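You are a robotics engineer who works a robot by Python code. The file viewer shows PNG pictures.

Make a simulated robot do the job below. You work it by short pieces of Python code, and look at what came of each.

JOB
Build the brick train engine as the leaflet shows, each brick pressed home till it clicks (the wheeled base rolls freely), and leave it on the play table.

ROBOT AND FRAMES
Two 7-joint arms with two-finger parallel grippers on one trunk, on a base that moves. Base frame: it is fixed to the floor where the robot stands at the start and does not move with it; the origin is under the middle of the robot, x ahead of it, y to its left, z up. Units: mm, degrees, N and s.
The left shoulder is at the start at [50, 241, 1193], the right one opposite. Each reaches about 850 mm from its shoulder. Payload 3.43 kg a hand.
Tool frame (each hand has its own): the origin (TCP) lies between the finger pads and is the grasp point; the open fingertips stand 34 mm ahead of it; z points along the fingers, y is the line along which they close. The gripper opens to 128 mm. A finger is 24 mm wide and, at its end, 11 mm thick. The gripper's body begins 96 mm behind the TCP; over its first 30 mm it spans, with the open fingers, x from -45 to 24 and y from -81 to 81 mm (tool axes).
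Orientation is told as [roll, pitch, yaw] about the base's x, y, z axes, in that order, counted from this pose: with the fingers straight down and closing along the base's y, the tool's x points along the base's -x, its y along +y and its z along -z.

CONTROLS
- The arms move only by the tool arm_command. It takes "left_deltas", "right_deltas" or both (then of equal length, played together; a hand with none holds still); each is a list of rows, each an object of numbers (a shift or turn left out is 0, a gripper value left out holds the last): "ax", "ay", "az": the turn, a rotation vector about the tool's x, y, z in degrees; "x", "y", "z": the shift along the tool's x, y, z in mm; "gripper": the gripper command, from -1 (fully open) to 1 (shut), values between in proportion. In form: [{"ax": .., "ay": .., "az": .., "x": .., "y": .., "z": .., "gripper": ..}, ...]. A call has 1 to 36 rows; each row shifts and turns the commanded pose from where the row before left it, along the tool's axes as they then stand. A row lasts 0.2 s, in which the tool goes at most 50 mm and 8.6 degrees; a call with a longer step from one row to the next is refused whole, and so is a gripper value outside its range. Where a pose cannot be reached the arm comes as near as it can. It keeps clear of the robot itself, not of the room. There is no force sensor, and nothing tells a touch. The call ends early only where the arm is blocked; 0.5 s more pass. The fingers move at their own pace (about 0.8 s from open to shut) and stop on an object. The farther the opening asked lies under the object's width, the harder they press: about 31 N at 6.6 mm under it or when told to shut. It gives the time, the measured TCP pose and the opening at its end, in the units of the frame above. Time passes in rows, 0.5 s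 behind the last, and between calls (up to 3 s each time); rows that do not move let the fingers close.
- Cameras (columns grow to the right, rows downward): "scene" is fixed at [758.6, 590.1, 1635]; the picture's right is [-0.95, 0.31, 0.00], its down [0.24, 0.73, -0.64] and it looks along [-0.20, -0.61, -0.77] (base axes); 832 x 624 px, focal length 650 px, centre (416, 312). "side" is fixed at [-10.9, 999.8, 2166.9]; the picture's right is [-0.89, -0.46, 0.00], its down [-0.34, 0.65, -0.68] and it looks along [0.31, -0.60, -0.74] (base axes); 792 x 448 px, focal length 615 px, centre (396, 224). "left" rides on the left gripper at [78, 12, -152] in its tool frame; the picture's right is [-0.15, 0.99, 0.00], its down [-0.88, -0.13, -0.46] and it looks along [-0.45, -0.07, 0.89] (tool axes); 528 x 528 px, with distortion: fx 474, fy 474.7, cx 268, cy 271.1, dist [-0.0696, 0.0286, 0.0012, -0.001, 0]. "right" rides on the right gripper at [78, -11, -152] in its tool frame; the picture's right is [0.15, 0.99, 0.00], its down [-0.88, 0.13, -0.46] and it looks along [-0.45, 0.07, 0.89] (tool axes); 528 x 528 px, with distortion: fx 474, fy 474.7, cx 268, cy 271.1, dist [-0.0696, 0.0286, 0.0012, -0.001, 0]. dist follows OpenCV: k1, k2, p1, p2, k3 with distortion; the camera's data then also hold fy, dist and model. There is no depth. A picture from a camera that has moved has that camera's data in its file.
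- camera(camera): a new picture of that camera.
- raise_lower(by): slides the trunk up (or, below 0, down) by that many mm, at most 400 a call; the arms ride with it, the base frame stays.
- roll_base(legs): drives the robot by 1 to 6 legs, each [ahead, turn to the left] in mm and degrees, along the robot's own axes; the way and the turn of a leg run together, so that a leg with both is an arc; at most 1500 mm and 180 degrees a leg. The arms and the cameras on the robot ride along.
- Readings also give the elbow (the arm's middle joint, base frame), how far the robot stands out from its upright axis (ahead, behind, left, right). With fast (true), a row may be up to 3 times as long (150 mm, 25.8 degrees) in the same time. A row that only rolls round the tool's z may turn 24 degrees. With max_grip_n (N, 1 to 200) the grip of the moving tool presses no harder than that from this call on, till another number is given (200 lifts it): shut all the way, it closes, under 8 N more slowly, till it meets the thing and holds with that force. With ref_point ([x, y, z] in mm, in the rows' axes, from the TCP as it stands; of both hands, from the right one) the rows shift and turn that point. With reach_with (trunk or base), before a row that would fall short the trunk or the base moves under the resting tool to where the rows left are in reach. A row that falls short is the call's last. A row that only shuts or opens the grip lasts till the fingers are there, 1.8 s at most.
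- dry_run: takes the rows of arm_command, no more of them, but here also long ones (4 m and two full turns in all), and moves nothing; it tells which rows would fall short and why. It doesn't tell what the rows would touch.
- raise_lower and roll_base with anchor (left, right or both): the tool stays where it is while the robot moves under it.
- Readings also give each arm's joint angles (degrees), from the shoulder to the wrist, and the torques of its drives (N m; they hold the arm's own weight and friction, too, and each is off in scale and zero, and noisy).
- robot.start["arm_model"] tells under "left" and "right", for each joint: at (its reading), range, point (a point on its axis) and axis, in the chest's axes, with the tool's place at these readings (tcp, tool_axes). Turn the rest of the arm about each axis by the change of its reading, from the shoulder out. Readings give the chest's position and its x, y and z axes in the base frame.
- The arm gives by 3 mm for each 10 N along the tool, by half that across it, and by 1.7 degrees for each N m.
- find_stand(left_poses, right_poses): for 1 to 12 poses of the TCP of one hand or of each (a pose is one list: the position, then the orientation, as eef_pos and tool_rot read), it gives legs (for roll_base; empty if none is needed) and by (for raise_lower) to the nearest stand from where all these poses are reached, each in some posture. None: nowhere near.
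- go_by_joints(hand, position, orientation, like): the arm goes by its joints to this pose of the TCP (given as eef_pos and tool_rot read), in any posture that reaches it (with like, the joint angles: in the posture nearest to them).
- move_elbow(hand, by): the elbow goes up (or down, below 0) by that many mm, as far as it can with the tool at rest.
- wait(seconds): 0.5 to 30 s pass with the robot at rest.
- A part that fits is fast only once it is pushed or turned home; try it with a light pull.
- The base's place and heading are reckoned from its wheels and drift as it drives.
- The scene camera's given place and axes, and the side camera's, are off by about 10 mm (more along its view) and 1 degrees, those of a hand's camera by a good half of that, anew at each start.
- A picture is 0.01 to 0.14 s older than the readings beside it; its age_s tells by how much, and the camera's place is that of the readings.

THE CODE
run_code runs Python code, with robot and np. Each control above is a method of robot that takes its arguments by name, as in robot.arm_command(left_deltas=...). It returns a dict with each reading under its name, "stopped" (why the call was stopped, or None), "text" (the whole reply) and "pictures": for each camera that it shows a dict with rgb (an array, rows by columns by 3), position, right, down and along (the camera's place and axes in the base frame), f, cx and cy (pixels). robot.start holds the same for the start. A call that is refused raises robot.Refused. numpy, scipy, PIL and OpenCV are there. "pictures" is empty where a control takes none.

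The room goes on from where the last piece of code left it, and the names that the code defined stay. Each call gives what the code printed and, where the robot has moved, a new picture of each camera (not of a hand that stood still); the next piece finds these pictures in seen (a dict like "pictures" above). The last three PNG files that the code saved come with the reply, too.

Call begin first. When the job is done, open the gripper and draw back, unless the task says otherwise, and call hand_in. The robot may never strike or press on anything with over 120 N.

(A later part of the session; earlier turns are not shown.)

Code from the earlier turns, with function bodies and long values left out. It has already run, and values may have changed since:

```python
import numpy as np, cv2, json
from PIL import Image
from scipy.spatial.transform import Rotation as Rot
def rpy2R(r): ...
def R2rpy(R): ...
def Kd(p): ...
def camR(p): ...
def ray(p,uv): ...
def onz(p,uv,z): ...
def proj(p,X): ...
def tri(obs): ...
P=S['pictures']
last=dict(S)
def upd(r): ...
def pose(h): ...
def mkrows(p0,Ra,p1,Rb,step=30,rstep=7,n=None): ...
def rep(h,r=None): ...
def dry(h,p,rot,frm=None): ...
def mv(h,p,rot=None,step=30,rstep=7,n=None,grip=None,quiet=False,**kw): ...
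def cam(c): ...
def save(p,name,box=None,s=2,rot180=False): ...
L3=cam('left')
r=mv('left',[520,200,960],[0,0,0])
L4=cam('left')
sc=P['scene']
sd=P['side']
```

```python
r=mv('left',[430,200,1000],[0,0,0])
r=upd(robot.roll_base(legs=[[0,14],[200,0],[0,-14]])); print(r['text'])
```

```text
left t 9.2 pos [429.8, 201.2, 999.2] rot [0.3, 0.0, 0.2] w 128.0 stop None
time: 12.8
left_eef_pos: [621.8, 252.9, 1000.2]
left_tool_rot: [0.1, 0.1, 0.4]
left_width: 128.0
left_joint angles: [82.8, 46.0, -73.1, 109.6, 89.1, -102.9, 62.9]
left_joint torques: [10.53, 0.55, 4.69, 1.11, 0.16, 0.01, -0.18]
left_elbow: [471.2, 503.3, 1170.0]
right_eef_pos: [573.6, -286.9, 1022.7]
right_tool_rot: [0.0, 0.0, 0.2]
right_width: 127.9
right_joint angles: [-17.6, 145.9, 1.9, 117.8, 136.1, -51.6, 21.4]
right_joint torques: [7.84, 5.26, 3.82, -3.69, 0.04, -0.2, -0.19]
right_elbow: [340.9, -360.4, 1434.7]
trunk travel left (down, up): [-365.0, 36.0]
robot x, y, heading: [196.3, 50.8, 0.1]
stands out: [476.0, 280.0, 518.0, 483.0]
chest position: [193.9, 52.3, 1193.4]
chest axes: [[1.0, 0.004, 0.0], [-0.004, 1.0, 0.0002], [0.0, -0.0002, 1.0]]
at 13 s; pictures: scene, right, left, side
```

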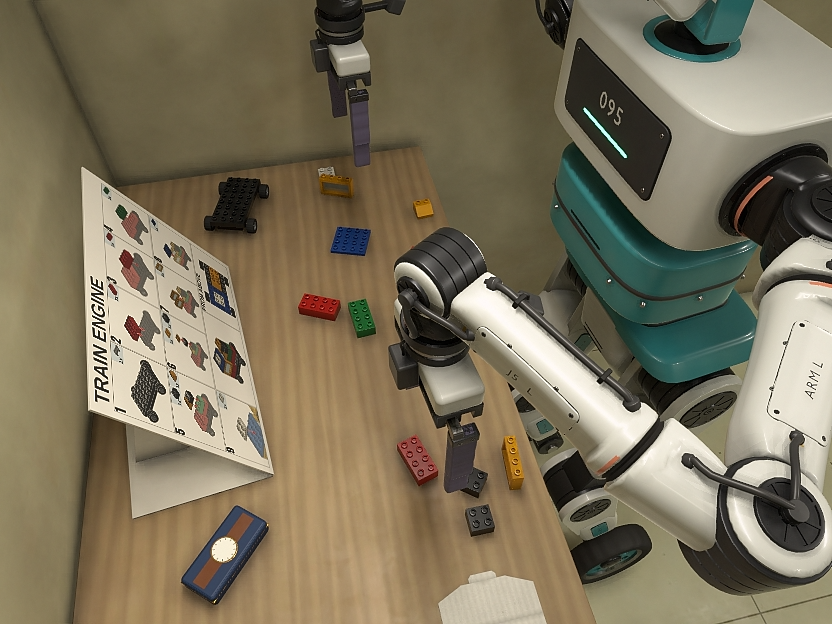

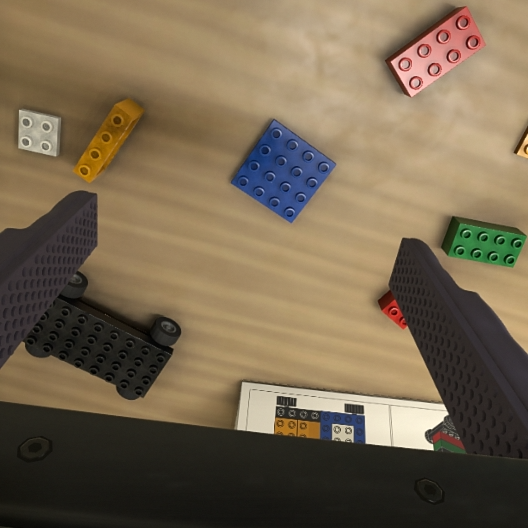

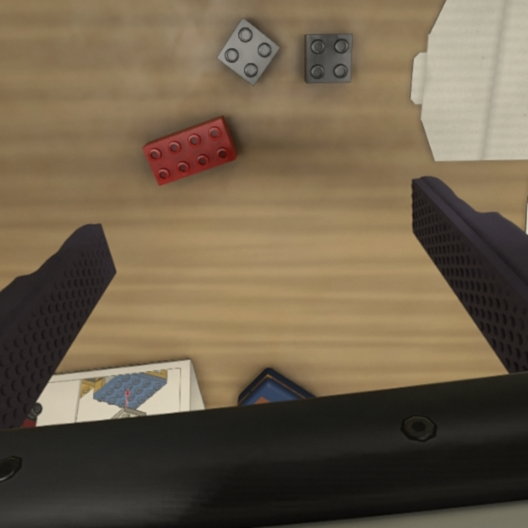

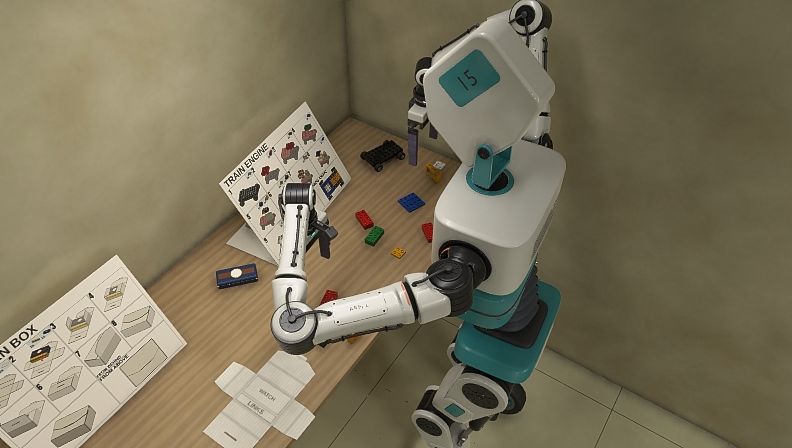

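```python
def snap(h):
    r=robot.camera(camera=h); upd(r); p=dict(r['pictures'][h])
    p['tp'],p['tR']=pose(h); p['hand']=h; p['w']=last[h+'_width']; p['q']=last[h+'_joint angles']
    return p
r=robot.camera(camera='left'); print(r['text'])
L5=snap('left')
print(tri([(L4,(282,287)),(L5,(188,153))]))
r=mv('left',[615,190,865],[0,0,0]); 
L6=snap('left'); save(L6,'a.png',box=(130,60,400,330),s=4)
print(L6['tR'].T@(L6['position']-L6['tp']), L6['tR'].T@camR(L6))
print(L5['tR'].T@(L5['position']-L5['tp']), L5['tR'].T@camR(L5))
```

```text
taken
(array([619.09, 193.6 , 793.49]), [array([ 0.3, -0.3]), array([-0.4,  0.2])])
left t 14.2 pos [614.5, 190.6, 864.4] rot [0.3, -0.2, 0.0] w 128.0 stop None
[  77.16   11.1  -153.41] [[-0.15 -0.88 -0.45]
 [ 0.99 -0.13 -0.07]
 [ 0.   -0.46  0.89]]
[  76.59   12.   -152.75] [[-0.15 -0.88 -0.45]
 [ 0.99 -0.13 -0.06]
 [-0.   -0.46  0.89]]
at 14 s; pictures: scene, left, side, a.png
```

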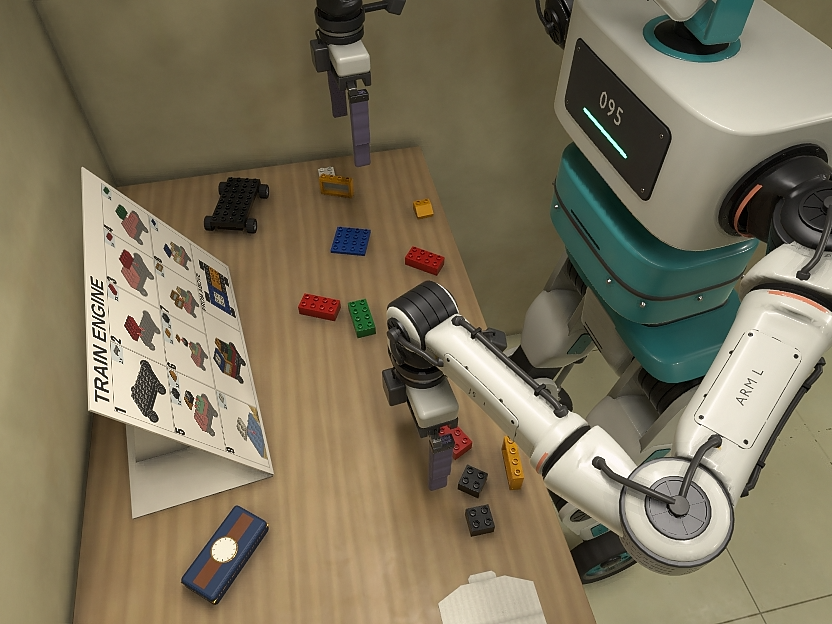

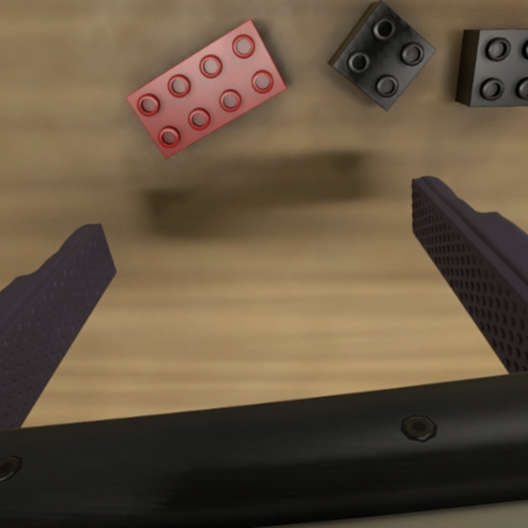

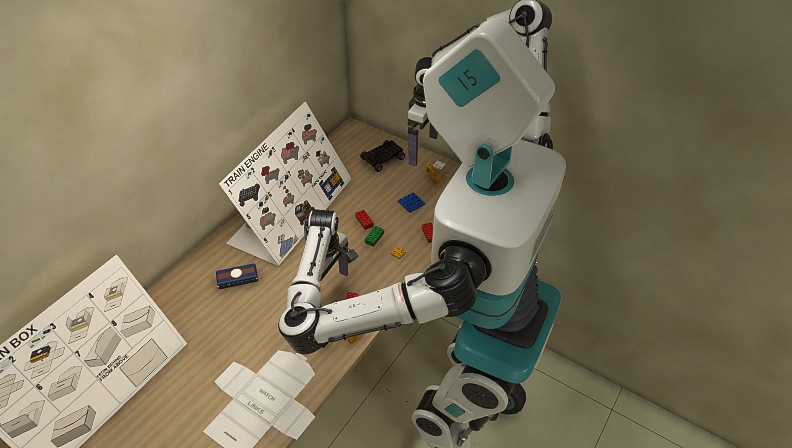

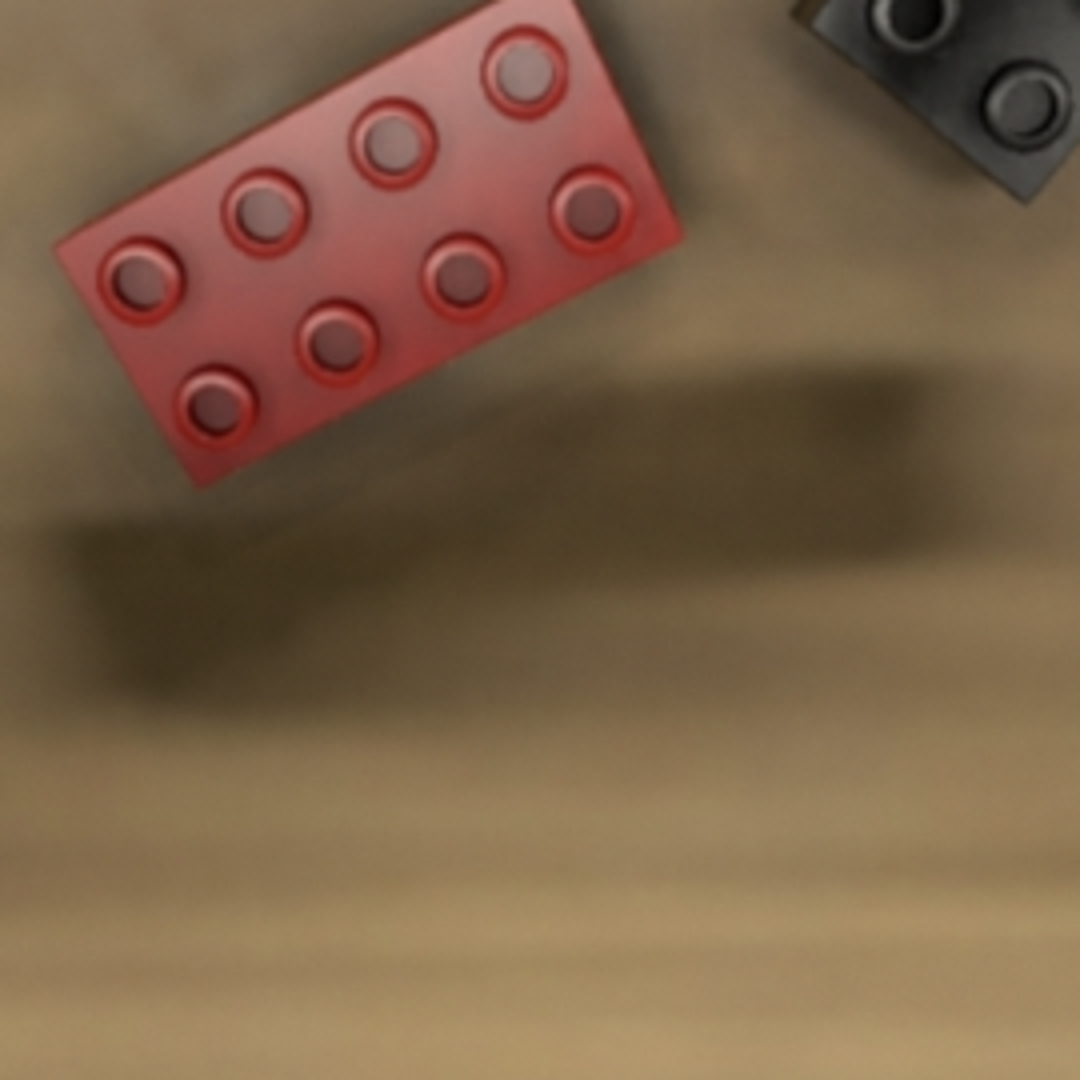

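```python
cmd={h:pose(h) for h in('left','right')}
def go(h,p=None,rot=None,step=30,rstep=7,n=None,grip=None,quiet=False,hold=0,**kw):
    p0,Ra=cmd[h]
    R=Ra if rot is None else (rpy2R(rot) if np.ndim(rot)==1 else np.array(rot))
    p=p0 if p is None else np.array(p,float)
    rows=mkrows(p0,Ra,p,R,step,rstep,n)+[dict(x=0.) for i in range(hold)]
    if grip is not None: rows[0]['gripper']=float(grip)
    while rows:
        r=upd(robot.arm_command(**{h+'_deltas':rows[:36]},**kw)); rows=rows[36:]
        if r['stopped']: break
    cmd[h]=(p.copy(),R.copy())
    pm,Rm=pose(h); e=np.linalg.norm(pm-p); er=np.linalg.norm(Rot.from_matrix(Rm.T@R).as_rotvec(degrees=True))
    extra=[l for l in r['text'].split('\n') if ':' not in l or l.split(':')[0] not in r]
    extra=[l for l in extra if 'joints allow' not in l]
    if not quiet or e>4 or er>2 or r['stopped'] or extra:
        print(h,'cmd',p,R2rpy(R),'-> meas',pm,last[h+'_tool_rot'],'w',last[h+'_width'],'elb',last[h+'_elbow'],r['stopped'] or '',extra or '')
    return r
def snap(h):
    r=robot.camera(camera=h); upd(r); p=dict(r['pictures'][h])
    p['tp'],p['tR']=pose(h); p['hand']=h; p['w']=last[h+'_width']; p['q']=last[h+'_joint angles']
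    p['cp'],p['cR']=cmd[h][0].copy(),cmd[h][1].copy(); p['chest']=np.array(last['chest position']);p['chax']=np.array(last['chest axes'])
    return p
def viewpose(tgt,rot,off):
    R=rpy2R(rot); return np.array(tgt,float)-R@np.array(off,float)
tgt=np.array([600,205,790.])
CL=[]
for rot,off in [([0,0,0],[-10,0,75]),([0,0,30],[-20,0,80]),([0,0,60],[-10,0,85]),([0,-15,30],[-10,10,90]),([15,0,0],[-20,-10,90]),([0,12,0],[-30,0,100]),([-15,0,-20],[0,10,90]),([0,0,-45],[-15,0,80]),([0,0,-80],[-15,0,100]),([0,-20,-40],[-20,0,110]),([0,-25,0],[-15,0,90]),([0,0,0],[-20,0,160])]:
    r=go('left',viewpose(tgt,rot,off),rot,hold=2)
    if np.linalg.norm(pose('left')[0]-cmd['left'][0])>6: break
    CL.append(snap('left'))
def sheet(ps,name,cols=4,s=0.6):
    ims=[cv2.resize(p['rgb'] if isinstance(p,dict) else p,None,fx=s,fy=s,interpolation=cv2.INTER_AREA if s<1 else cv2.INTER_CUBIC) for p in ps]
    while len(ims)%cols: ims.append(np.zeros_like(ims[0]))
    Image.fromarray(np.vstack([np.hstack(ims[i:i+cols]) for i in range(0,len(ims),cols)])).save(name)
sheet(CL,'a.png')
for p in CL: print(p['cR'].T@(p['position']-p['cp']), p['tR'].T@(p['position']-p['tp']), p['tp']-p['cp'])
```

```text
left cmd [590. 205. 865.] [0. 0. 0.] -> meas [590.2 204.7 864.6] [-0.3, 0.0, -0.1] w 128.0 elb [472.5, 480.3, 1107.8]  
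left cmd [582.68 195.   870.  ] [ 0.  0. 30.] -> meas [582.5 194.9 870. ] [-0.1, 0.1, 29.7] w 128.0 elb [474.5, 477.8, 1098.9]  
left cmd [595.   196.34 875.  ] [ 0.  0. 60.] -> meas [595.3 196.6 875.8] [0.0, 0.0, 60.1] w 128.0 elb [475.8, 473.2, 1092.7]  
left cmd [576.46 179.86 874.35] [  0. -15.  30.] -> meas [577.6 179.3 874.4] [0.1, -15.0, 29.6] w 128.0 elb [491.7, 451.4, 1099.6]  
left cmd [580.   191.37 879.52] [15.  0.  0.] -> meas [581.5 192.6 880.1] [14.5, 0.1, -0.3] w 128.0 elb [514.6, 427.5, 1129.6]  
left cmd [591.45 205.   894.05] [ 0. 12.  0.] -> meas [592.  203.9 894.4] [-0.6, 12.0, -0.3] w 128.0 elb [491.1, 465.0, 1127.3]  
left cmd [604.66 217.81 879.52] [-15.   0. -20.] -> meas [605.2 218.6 880.3] [-15.2, -0.3, -20.1] w 128.0 elb [445.8, 518.7, 1116.3]  
left cmd [589.39 215.61 870.  ] [  0.   0. -45.] -> meas [590.7 215.4 871.5] [0.1, 0.0, -45.1] w 128.0 elb [470.1, 491.0, 1122.5]  
left cmd [597.4  219.77 890.  ] [  0.   0. -80.] -> meas [598.3 221.1 891. ] [-0.2, -0.2, -80.3] w 128.0 elb [473.0, 496.3, 1134.3]  
left cmd [556.78 241.26 886.53] [  0. -20. -40.] -> meas [557.8 240.4 886.3] [-0.2, -20.0, -40.0] w 128.0 elb [373.8, 567.3, 1133.1]  
left cmd [548.37 205.   865.23] [  0. -25.   0.] -> meas [548.8 204.8 865.4] [-0.2, -24.8, 0.1] w 128.0 elb [431.0, 501.8, 1068.3]  
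left cmd [580. 205. 950.] [0. 0. 0.] -> meas [583.1 205.3 949.4] [-0.1, 0.2, 0.0] w 128.0 elb [478.6, 483.5, 1124.9]  
[  78.    12.5 -152.1] [  78.22   11.86 -152.56] [ 0.2 -0.3 -0.4]
[  78.58   11.65 -153.5 ] [  78.7    10.97 -153.38] [-0.18 -0.1   0.  ]
[  75.84   10.48 -152.6 ] [  76.2    10.75 -151.8 ] [0.3  0.26 0.8 ]
[  76.82   12.86 -153.78] [  77.61   13.39 -153.91] [ 1.14 -0.56  0.05]
[  77.1    14.18 -153.23] [  78.72   11.07 -153.07] [1.5  1.23 0.58]
[  76.18   12.5  -153.77] [  76.72   11.77 -153.43] [ 0.55 -1.1   0.35]
[  78.36   13.91 -154.44] [  77.92   12.44 -153.86] [0.54 0.79 0.78]
[  77.42   11.38 -152.7 ] [  78.51   10.73 -151.18] [ 1.31 -0.21  1.5 ]
[  77.17   13.41 -153.8 ] [  75.55   11.36 -153.11] [0.9  1.33 1.  ]
[  77.06   10.52 -152.96] [  78.24   10.   -153.66] [ 1.02 -0.86 -0.23]
[  75.92   10.5  -152.77] [  76.9    10.4  -152.56] [ 0.43 -0.2   0.17]
[  73.9   12.6 -151.7] [  77.53   12.03 -152.05] [ 3.1  0.3 -0.6]
at 32 s; pictures: scene, left, side, a.png
```

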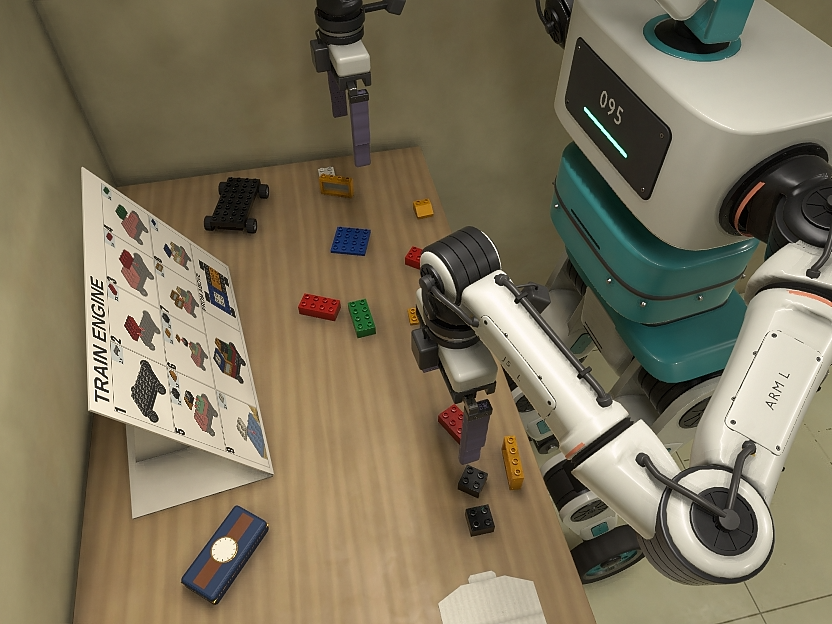

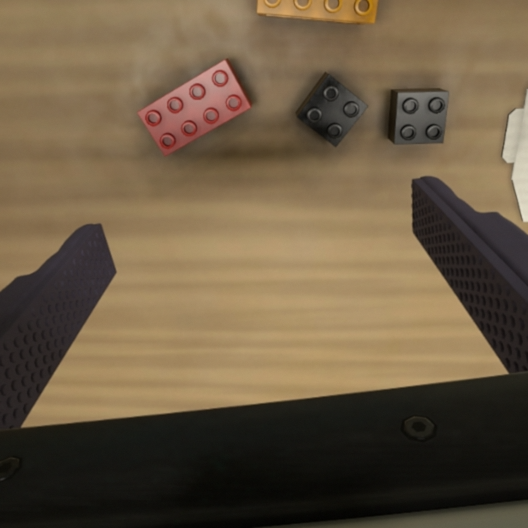

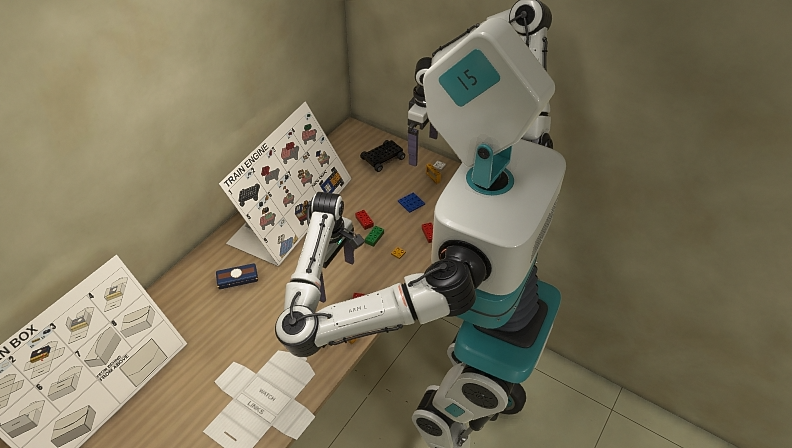

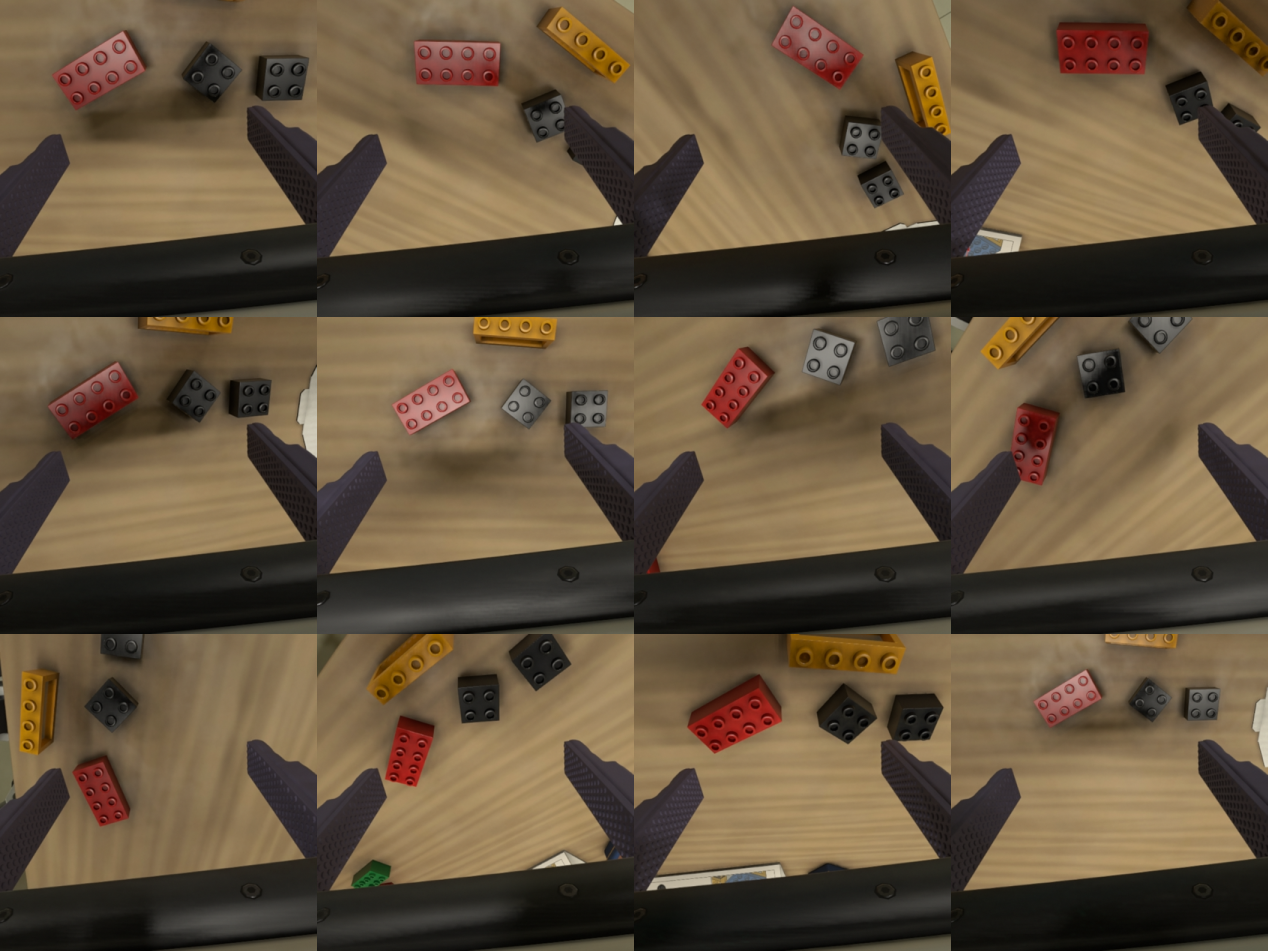

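```python
a=P['scene']['rgb'][380:560,370:560]; b=seen['scene']['rgb'][380:560,370:560]
sheet([a,b],'a.png',cols=2,s=3.5)
print('L5',onz(L5,[(188,153),(249,51),(329,58)],793))
print('L6',onz(L6,[(206,88),(385,56),(512,68)],793))
print('C0',onz(CL[0],[(167,116),(353,119),(472,128)],793))
print('C11',onz(CL[11],[(195,107),(332,110),(420,117)],793))
print('tri red',tri([(CL[0],(167,116)),(CL[11],(195,107)),(L6,(206,88))]))
print('tri blk',tri([(CL[0],(353,119)),(CL[11],(332,110)),(L6,(385,56)),(L5,(249,51))]))
```

```text
L5 [[619.05 193.82 793.  ]
 [554.98 251.05 793.  ]
 [567.24 306.02 793.  ]]
L6 [[555.86 171.07 793.  ]
 [554.11 251.45 793.  ]
 [566.63 308.26 793.  ]]
C0 [[539.97 165.37 793.  ]
 [553.92 249.77 793.  ]
 [565.55 304.88 793.  ]]
C11 [[540.01 165.42 793.  ]
 [554.39 250.18 793.  ]
 [566.31 305.31 793.  ]]
tri red (array([546.77, 164.79, 779.  ]), [array([7.7, 9.6]), array([4.2, 7.7]), array([-13.7, -21.2])])
tri blk (array([554.51, 250.76, 791.65]), [array([1.8, 0.5]), array([ 0.6, -0.3]), array([-2.2,  1. ]), array([-0.5, -0.7])])
at 32 s; pictures: a.png
```

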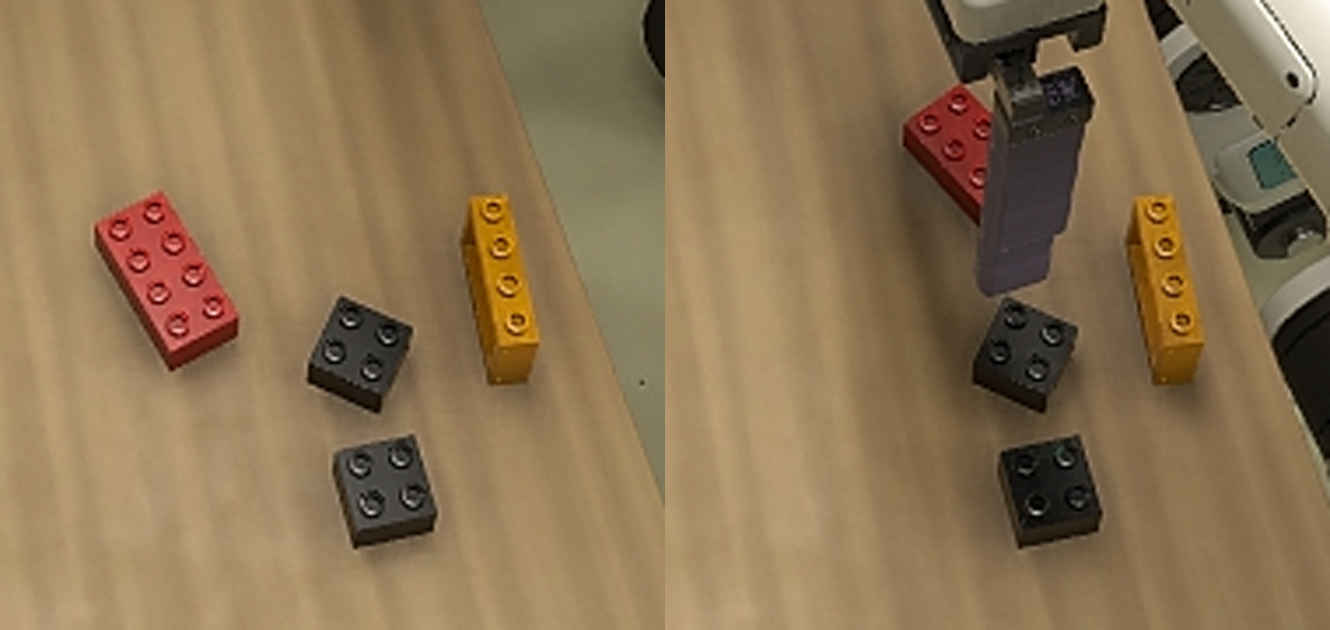

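```python
save(CL[10],'a.png',box=(80,0,400,220),s=4.5)
save(CL[3],'b.png',box=(160,20,350,140),s=7)
save(CL[5],'c.png',box=(110,0,420,210),s=4.5)
```

```text
at 32 s; pictures: a.png, b.png, c.png
```

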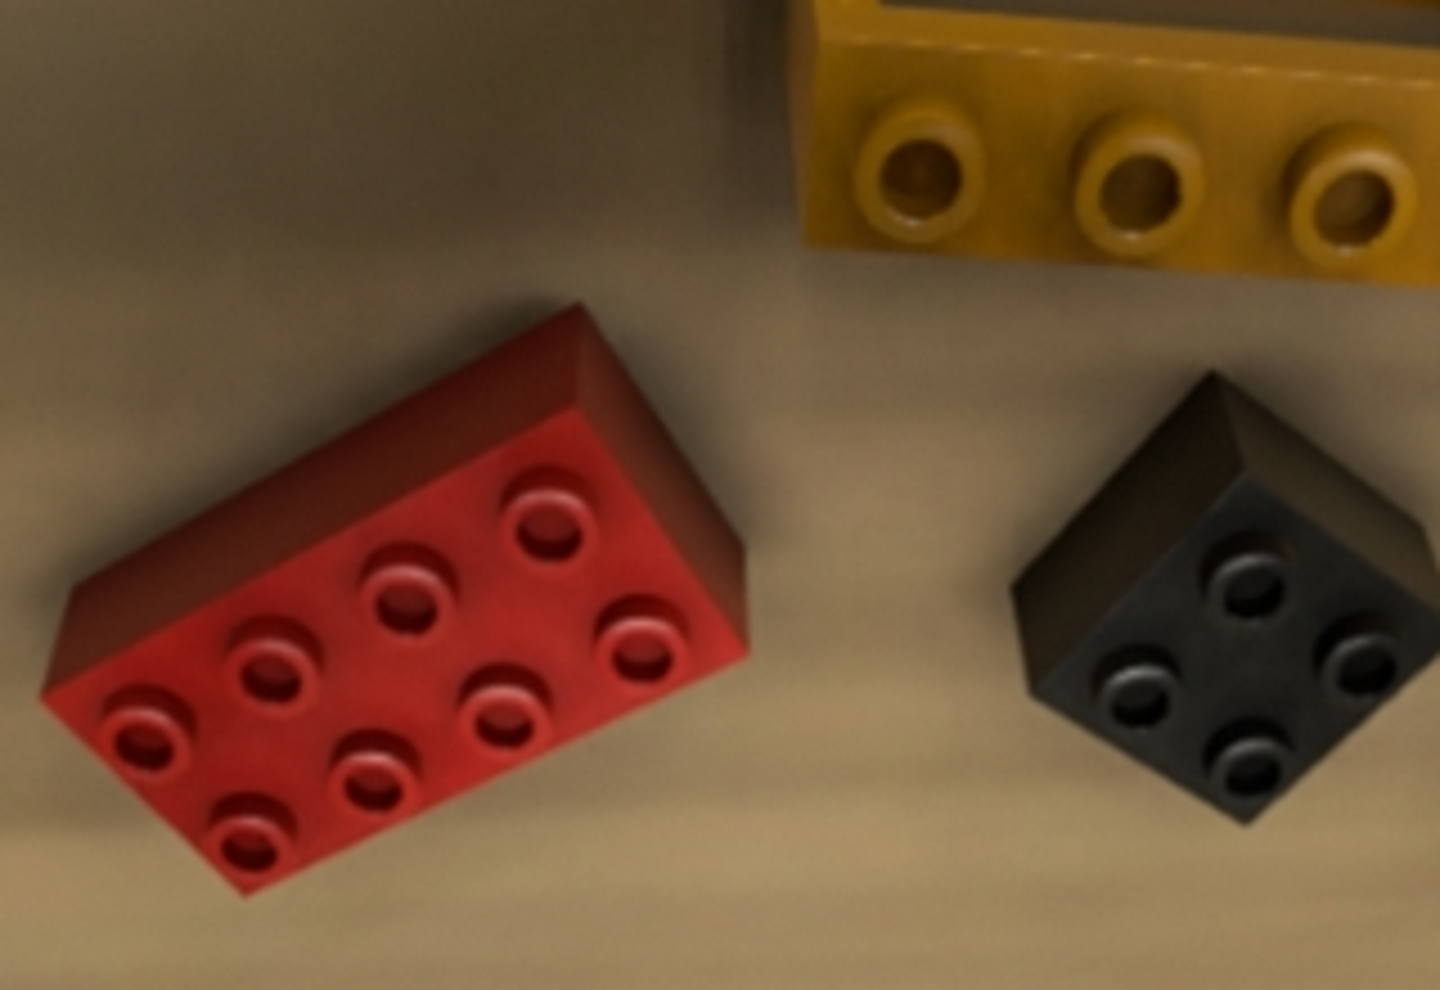

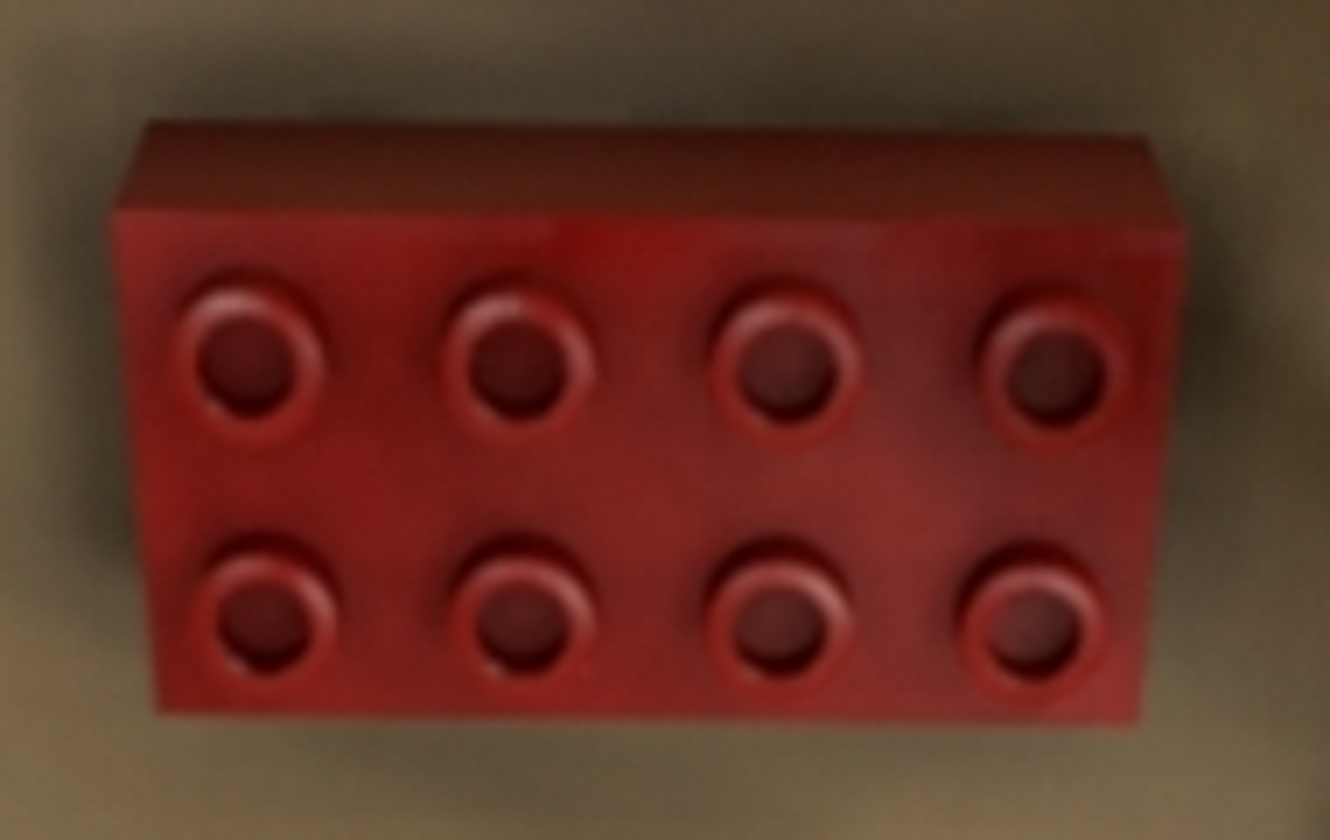

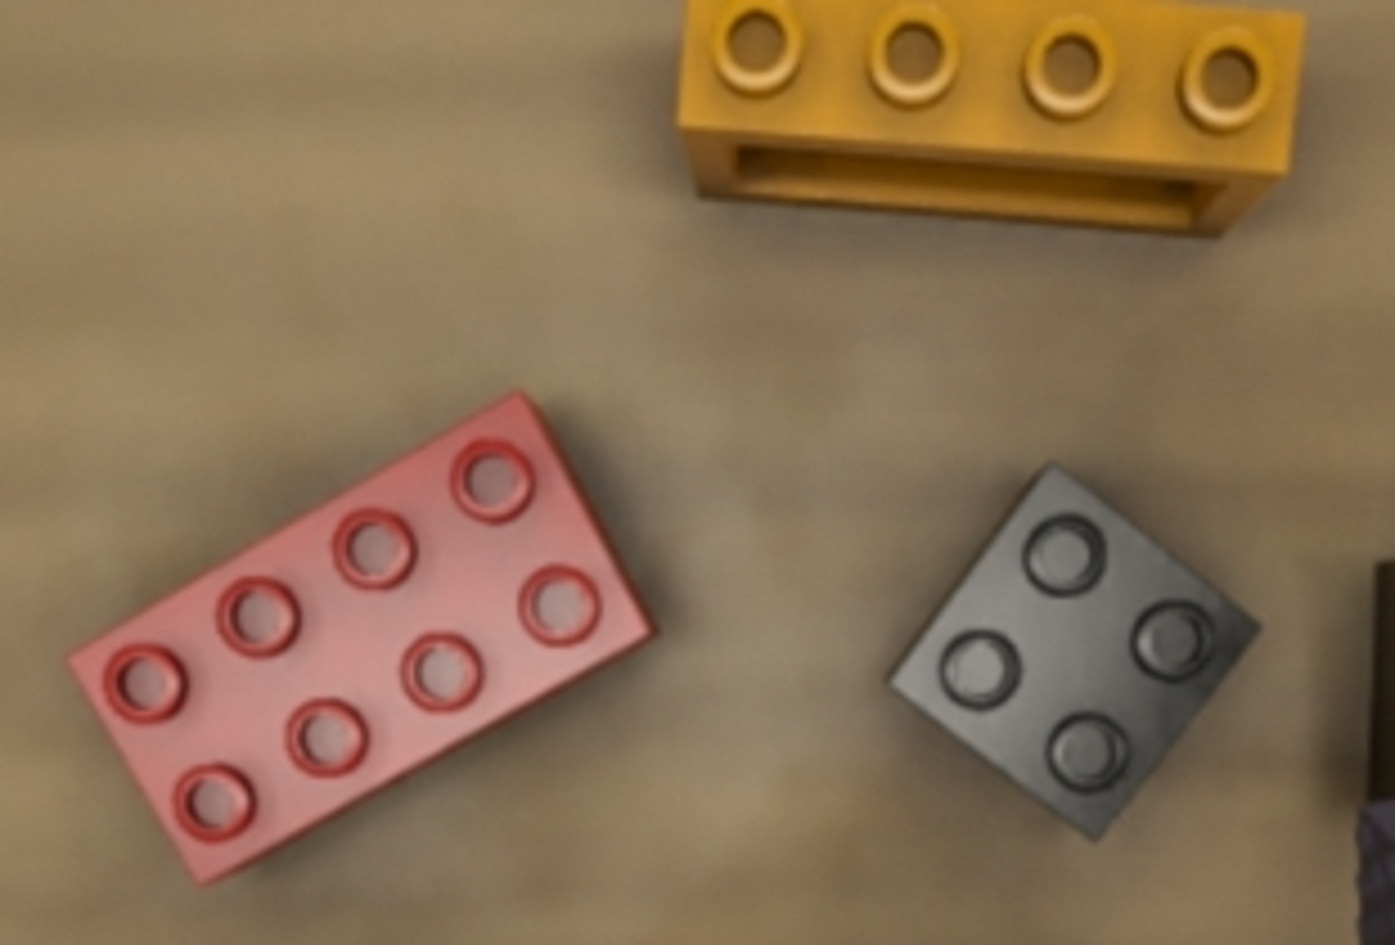

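```python
lib=r'''
import numpy as np, cv2
from scipy.spatial.transform import Rotation as Rot
from scipy.optimize import least_squares
from scipy.spatial import ConvexHull
from scipy.ndimage import map_coordinates
from PIL import Image
def T(p=(0,0,0),R=np.eye(3)):
    M=np.eye(4);M[:3,:3]=R;M[:3,3]=p;return M
def Tz(x,y,z,yaw=0): return T((x,y,z),Rot.from_euler('z',yaw,degrees=True).as_matrix())
def Tv(v): return T(v[:3],Rot.from_rotvec(v[3:],degrees=True).as_matrix())
def vT(M): return np.r_[M[:3,3],Rot.from_matrix(M[:3,:3]).as_rotvec(degrees=True)]
def eT(M): return np.r_[M[:3,3],Rot.from_matrix(M[:3,:3]).as_euler('xyz',degrees=True)]
inv=np.linalg.inv
def ap(M,X): return np.asarray(X,float)@M[:3,:3].T+M[:3,3]
def pj(p,Xc):
    d=p.get('dist',np.zeros(5));x=Xc[:,0]/Xc[:,2];y=Xc[:,1]/Xc[:,2];r2=x*x+y*y
    k=1+d[0]*r2+d[1]*r2*r2
    xd=x*k+2*d[2]*x*y+d[3]*(r2+2*x*x);yd=y*k+d[2]*(r2+2*y*y)+2*d[3]*x*y
    return np.c_[p['f']*xd+p['cx'],p.get('fy',p['f'])*yd+p['cy']]+PIX
PIX=np.array([-0.5,-0.5])
G=dict(pitch=16.,gap=0.1,sr=4.7,ir=3.0,sh=4.5,ish=3.9)
def hull(V):
    e=ConvexHull(V).equations; return np.unique(np.round(e,5),axis=0)
def boxV(x0,x1,y0,y1,z0,z1): return np.array([[x,y,z] for x in(x0,x1) for y in(y0,y1) for z in(z0,z1)],float)
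class Model:
    def __init__(s): s.X=np.zeros((0,3));s.t=np.zeros((0,3));s.k=np.zeros(0,int);s.sol=[]
    def add(s,X,t,k): s.X=np.r_[s.X,X];s.t=np.r_[s.t,t];s.k=np.r_[s.k,np.full(len(X),k)]
    def line(s,a,b,k=0,ds=1.5,m=1.2):
        a=np.array(a,float);b=np.array(b,float);L=np.linalg.norm(b-a)
        u=np.linspace(m,L-m,max(2,int(L/ds)))[:,None];t=(b-a)/L;s.add(a+u*t,np.tile(t,(len(u),1)),k)
    def circ(s,c,r,k,n=14,e1=(1,0,0),e2=(0,1,0)):
        a=np.arange(n)[:,None]*2*np.pi/n+0.1;e1=np.array(e1);e2=np.array(e2)
        s.add(np.array(c)+r*(np.cos(a)*e1+np.sin(a)*e2),-np.sin(a)*e1+np.cos(a)*e2,k)
    def box(s,x0,x1,y0,y1,z0,z1,bottom=True,vert=True):
        c=[(x0,y0),(x1,y0),(x1,y1),(x0,y1)]
        for i in range(4):
            a,b=c[i],c[(i+1)%4]
            s.line(a+(z1,),b+(z1,),0)
            if bottom: s.line(a+(z0,),b+(z0,),1)
            if vert: s.line(a+(z0,),a+(z1,),2)
        s.sol.append(hull(boxV(x0,x1,y0,y1,z0,z1)))
    def stud(s,x,y,z):
        s.circ((x,y,z+G['ish']),G['ir'],3); s.circ((x,y,z),G['sr'],4)
        a=np.arange(10)*2*np.pi/10;r=G['sr']*0.99
        V=[(x+r*np.cos(t),y+r*np.sin(t),zz) for t in a for zz in(z,z+G['ish']-0.1)]
        s.sol.append(hull(np.array(V)))
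    def merge(s,o,M,edges=True):
        if edges: s.X=np.r_[s.X,ap(M,o.X)];s.t=np.r_[s.t,o.t@M[:3,:3].T];s.k=np.r_[s.k,o.k]
        Mi=inv(M)
        s.sol+= [h@Mi for h in o.sol]; return s
def brick(nx,ny,h):
    m=Model();P=G['pitch'];a=nx*P/2-G['gap'];b=ny*P/2-G['gap']
    m.box(-a,a,-b,b,0,h)
    for i in range(nx):
        for j in range(ny): m.stud((i-(nx-1)/2)*P,(j-(ny-1)/2)*P,h)
    return m
def blocked(o,X,sols,eps=0.12):
    # o: eye, X: points, sols: half-space sets, all in one frame
    D=X-o;L=np.linalg.norm(D,axis=1);out=np.zeros(len(X),bool)
    for H in sols:
        a=H[:,:3]@o+H[:,3]+eps;b=D@H[:,:3].T
        with np.errstate(divide='ignore',invalid='ignore'): t=-a/b
        t0=np.where(b<0,t,0).max(1);t1=np.where(b>0,t,1).min(1)
        out|=(np.maximum(t0,0)<np.minimum(t1,1))
    return out
def gripsol(w,m=1.0):
    s=[hull(boxV(-45,27,-90,90,-140,-94))]
    for g in(-1,1):
        V=[(x*(12+m),g*(w/2+y),34+m) for x in(-1,1) for y in(-m*0.3,11+m)]+[(x*(14+m),g*(w/2+y),z) for x in(-1,1) for y in(-m*0.3,22+m) for z in(-96,0)]
        s.append(hull(np.array(V,float)))
    return s
def prep(p):
    if '_f' not in p:
        f=np.sqrt(p['rgb'].astype(np.float32)+8)*16
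        p['_f']=cv2.GaussianBlur(f,(0,0),0.6)
    return p['_f']
def visible(p,m,Mco,occ=()):
    Xc=ap(Mco,m.X);uv=pj(p,Xc);H,W=p['rgb'].shape[:2]
    v=(uv[:,0]>4)&(uv[:,0]<W-5)&(uv[:,1]>4)&(uv[:,1]<H-5)&(Xc[:,2]>20)&(np.abs(Xc[:,:2]).max(1)<0.8*Xc[:,2])
    i=np.where(v)[0]
    if len(i): v[i]=~blocked(inv(Mco)[:3,3],m.X[i],m.sol)
    for sols,Mcx in occ:
        i=np.where(v)[0];Mi=inv(Mcx)
        if len(i): v[i]=~blocked(Mi[:3,3],ap(Mi,Xc[i]),sols)
    return v
def match(p,m,Mco,v,R,kinds=None,thr=2.0):
    if kinds is not None: v=v&np.isin(m.k,kinds)
    i=np.where(v)[0];X=m.X[i]
    if len(i)==0: return None
    uv=pj(p,ap(Mco,X));t=pj(p,ap(Mco,X+0.1*m.t[i]))-uv;tl=np.linalg.norm(t,axis=1);t/=tl[:,None]+1e-9
    n=np.c_[-t[:,1],t[:,0]];s=np.arange(-R-1.0,R+1.01,0.25);f=prep(p)
    prof=0
    for o in(-0.8,0,0.8):
        c=uv[:,None,:]+s[None,:,None]*n[:,None,:]+o*t[:,None,:]
        prof=prof+cv2.remap(f,c[...,0].astype(np.float32),c[...,1].astype(np.float32),cv2.INTER_CUBIC,borderMode=cv2.BORDER_REPLICATE)/3
    g=np.linalg.norm(prof[:,4:]-prof[:,:-4],axis=2);s=s[2:-2]
    pk=np.zeros_like(g,bool);pk[:,1:-1]=(g[:,1:-1]>=g[:,:-2])&(g[:,1:-1]>g[:,2:])
    sc=np.where(pk,g*np.exp(-0.5*(s/(0.7*R))**2),0);j=np.clip(sc.argmax(1),1,len(s)-2);a=np.arange(len(j))
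    g0,g1,g2=g[a,j-1],g[a,j],g[a,j+1];d=s[j]+0.25*np.clip(0.5*(g0-g2)/(g0-2*g1+g2-1e-9),-1,1)
    ok=(sc.max(1)>0)&(g1>thr)&(tl>0.04)
    w=np.sqrt(np.clip(g1/12,0,1))
    return dict(X=X[ok],n=n[ok],q=(uv+d[:,None]*n)[ok],w=w[ok],k=m.k[i][ok],d=d[ok],nv=len(i),i=i[ok],g=g1[ok])
KW=np.array([1,0.8,0.7,0.7,0.5,1,1,1])
def resid(p,c,Mco): return ((pj(p,ap(Mco,c['X']))-c['q'])*c['n']).sum(1)*c['w']*KW[c['k']]
def fit(items,x0,Rs=(6,4,3,2,1.5),prior=None,kinds=None,thr=2.0):
    # items: (picture, model, fn x->Mco, occluders)
    x=np.array(x0,float)
    for R in Rs:
        cs=[match(p,m,f(x),visible(p,m,f(x),occ(x) if callable(occ) else occ),R,kinds,thr) for p,m,f,occ in items]
        def F(y):
            r=[resid(it[0],c,it[2](y)) for it,c in zip(items,cs) if c is not None and len(c['X'])]
            r=np.concatenate(r);sg=max(0.35,R/4)
            r=np.sign(r)*sg*np.sqrt(np.log1p((r/sg)**2))
            return r if prior is None else np.r_[r,prior(y)]
        o=least_squares(F,x,max_nfev=25);x=o.x
    rr=np.concatenate([resid(it[0],c,it[2](x)) for it,c in zip(items,cs) if c is not None and len(c['X'])])
    nv=sum(c['nv'] for c in cs if c is not None)
    sd=np.sqrt(np.diag(np.linalg.pinv(o.jac.T@o.jac)))*0.6
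    return x,dict(med=float(np.median(np.abs(rr))),inl=float((np.abs(rr)<0.5).sum()/nv),n=len(rr),sd=sd,cs=cs)
def draw(items,name=None,s=4,box=None,pad=25,gam=1.0):
    p=items[0][0];U=[]
    for _,m,Mco,occ in items:
        v=visible(p,m,Mco,occ);U.append(pj(p,ap(Mco,m.X[v])))
    A=np.vstack(U);H,W=p['rgb'].shape[:2]
    if box is None: box=(max(0,int(A[:,0].min()-pad)),max(0,int(A[:,1].min()-pad)),min(W,int(A[:,0].max()+pad)),min(H,int(A[:,1].max()+pad)))
    im=p['rgb'][box[1]:box[3],box[0]:box[2]]
    if gam!=1: im=(255*(im/255.)**gam).astype(np.uint8)
    im=cv2.resize(im,None,fx=s,fy=s,interpolation=cv2.INTER_CUBIC)
    cols=[(0,255,255),(255,255,0),(255,0,255),(0,255,0)]
    for j,u in enumerate(U):
        for a in (u-box[:2]+0.5)*s-0.5: cv2.circle(im,(int(round(a[0])),int(round(a[1]))),1,cols[j%4],-1)
    if name: Image.fromarray(im).save(name)
    return im
'''
open('lib.py','w').write(lib); exec(lib)
def Tcam(p):
    U,_,Vt=np.linalg.svd(camR(p)); return T(p['position'],U@Vt)
def Ttool(p): return T(p['tp'],p['tR'])
def Tcmd(p): return T(p['cp'],p['cR'])
XN={'left':Tv(np.mean([vT(inv(Ttool(p))@Tcam(p)) for p in CL],0))}
print(XN['left'])
XC=dict(XN)
def gocc(p): return (gripsol(p['w']),inv(XC[p['hand']]))
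HB=19.2
M24=brick(4,2,HB);M22=brick(2,2,HB);MW=brick(4,1,2*HB)
p=CL[0]
def yawof(p,a,b,z):
    A,B=onz(p,[a,b],z);return np.degrees(np.arctan2(*(B-A)[[1,0]]))
print(yawof(p,(89,117),(209,52),789),yawof(CL[5],(308,151),(343,102),789), onz(CL[5],[(151+110/1,0),(278,11),(382,18)],812))
```

```text
[[  -0.15   -0.88   -0.45   77.57]
 [   0.99   -0.13   -0.07   11.4 ]
 [   0.     -0.46    0.89 -152.88]
 [   0.      0.      0.      1.  ]]
106.92711661059829 136.21911006186312 [[480.59 214.21 812.  ]
 [486.72 221.56 812.  ]
 [497.24 270.5  812.  ]]
at 32 s; pictures: none, as the robot has not moved
```

```python
import time
ZT=770.
p=CL[0]
lay=[]
for m,g in [(M24,(541,165,109)),(M22,(555,250,46)),(M22,(567,305,-6))]:
    x,i=fit([(p,m,lambda x:inv(Tcam(p))@Tz(x[0],x[1],ZT,x[2]),[gocc(p)])],g,Rs=(8,6,4,3,2),kinds=[0,1,3]);print(x,i['med'],i['inl']);lay.append(x)
p=CL[5]
x,i=fit([(p,MW,lambda x:inv(Tcam(p))@Tz(x[0],x[1],ZT,x[2]),[gocc(p)])],(492,246,78),Rs=(10,8,6,4,3,2),kinds=[0,1,3]);print(x,i['med'],i['inl']);lay.append(x)
mods=[M24,M22,M22,MW]
draw([(p,m,inv(Tcam(p))@Tz(x[0],x[1],ZT,x[2]),[gocc(p)]) for m,x in zip(mods,lay)],'a.png')
p=CL[0]
draw([(p,m,inv(Tcam(p))@Tz(x[0],x[1],ZT,x[2]),[gocc(p)]) for m,x in zip(mods,lay)],'b.png',s=3);
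```

```text
[541.84 163.4  110.03] 0.4638048375489521 0.5057915057915058
[556.47 250.34  44.88] 0.3635721987044358 0.5714285714285714
[568.57 307.36  -6.51] 0.2837788625180431 0.7307692307692307
[491.71 245.24  77.29] 0.2455013285786573 0.7354838709677419
at 32 s; pictures: a.png, b.png
```

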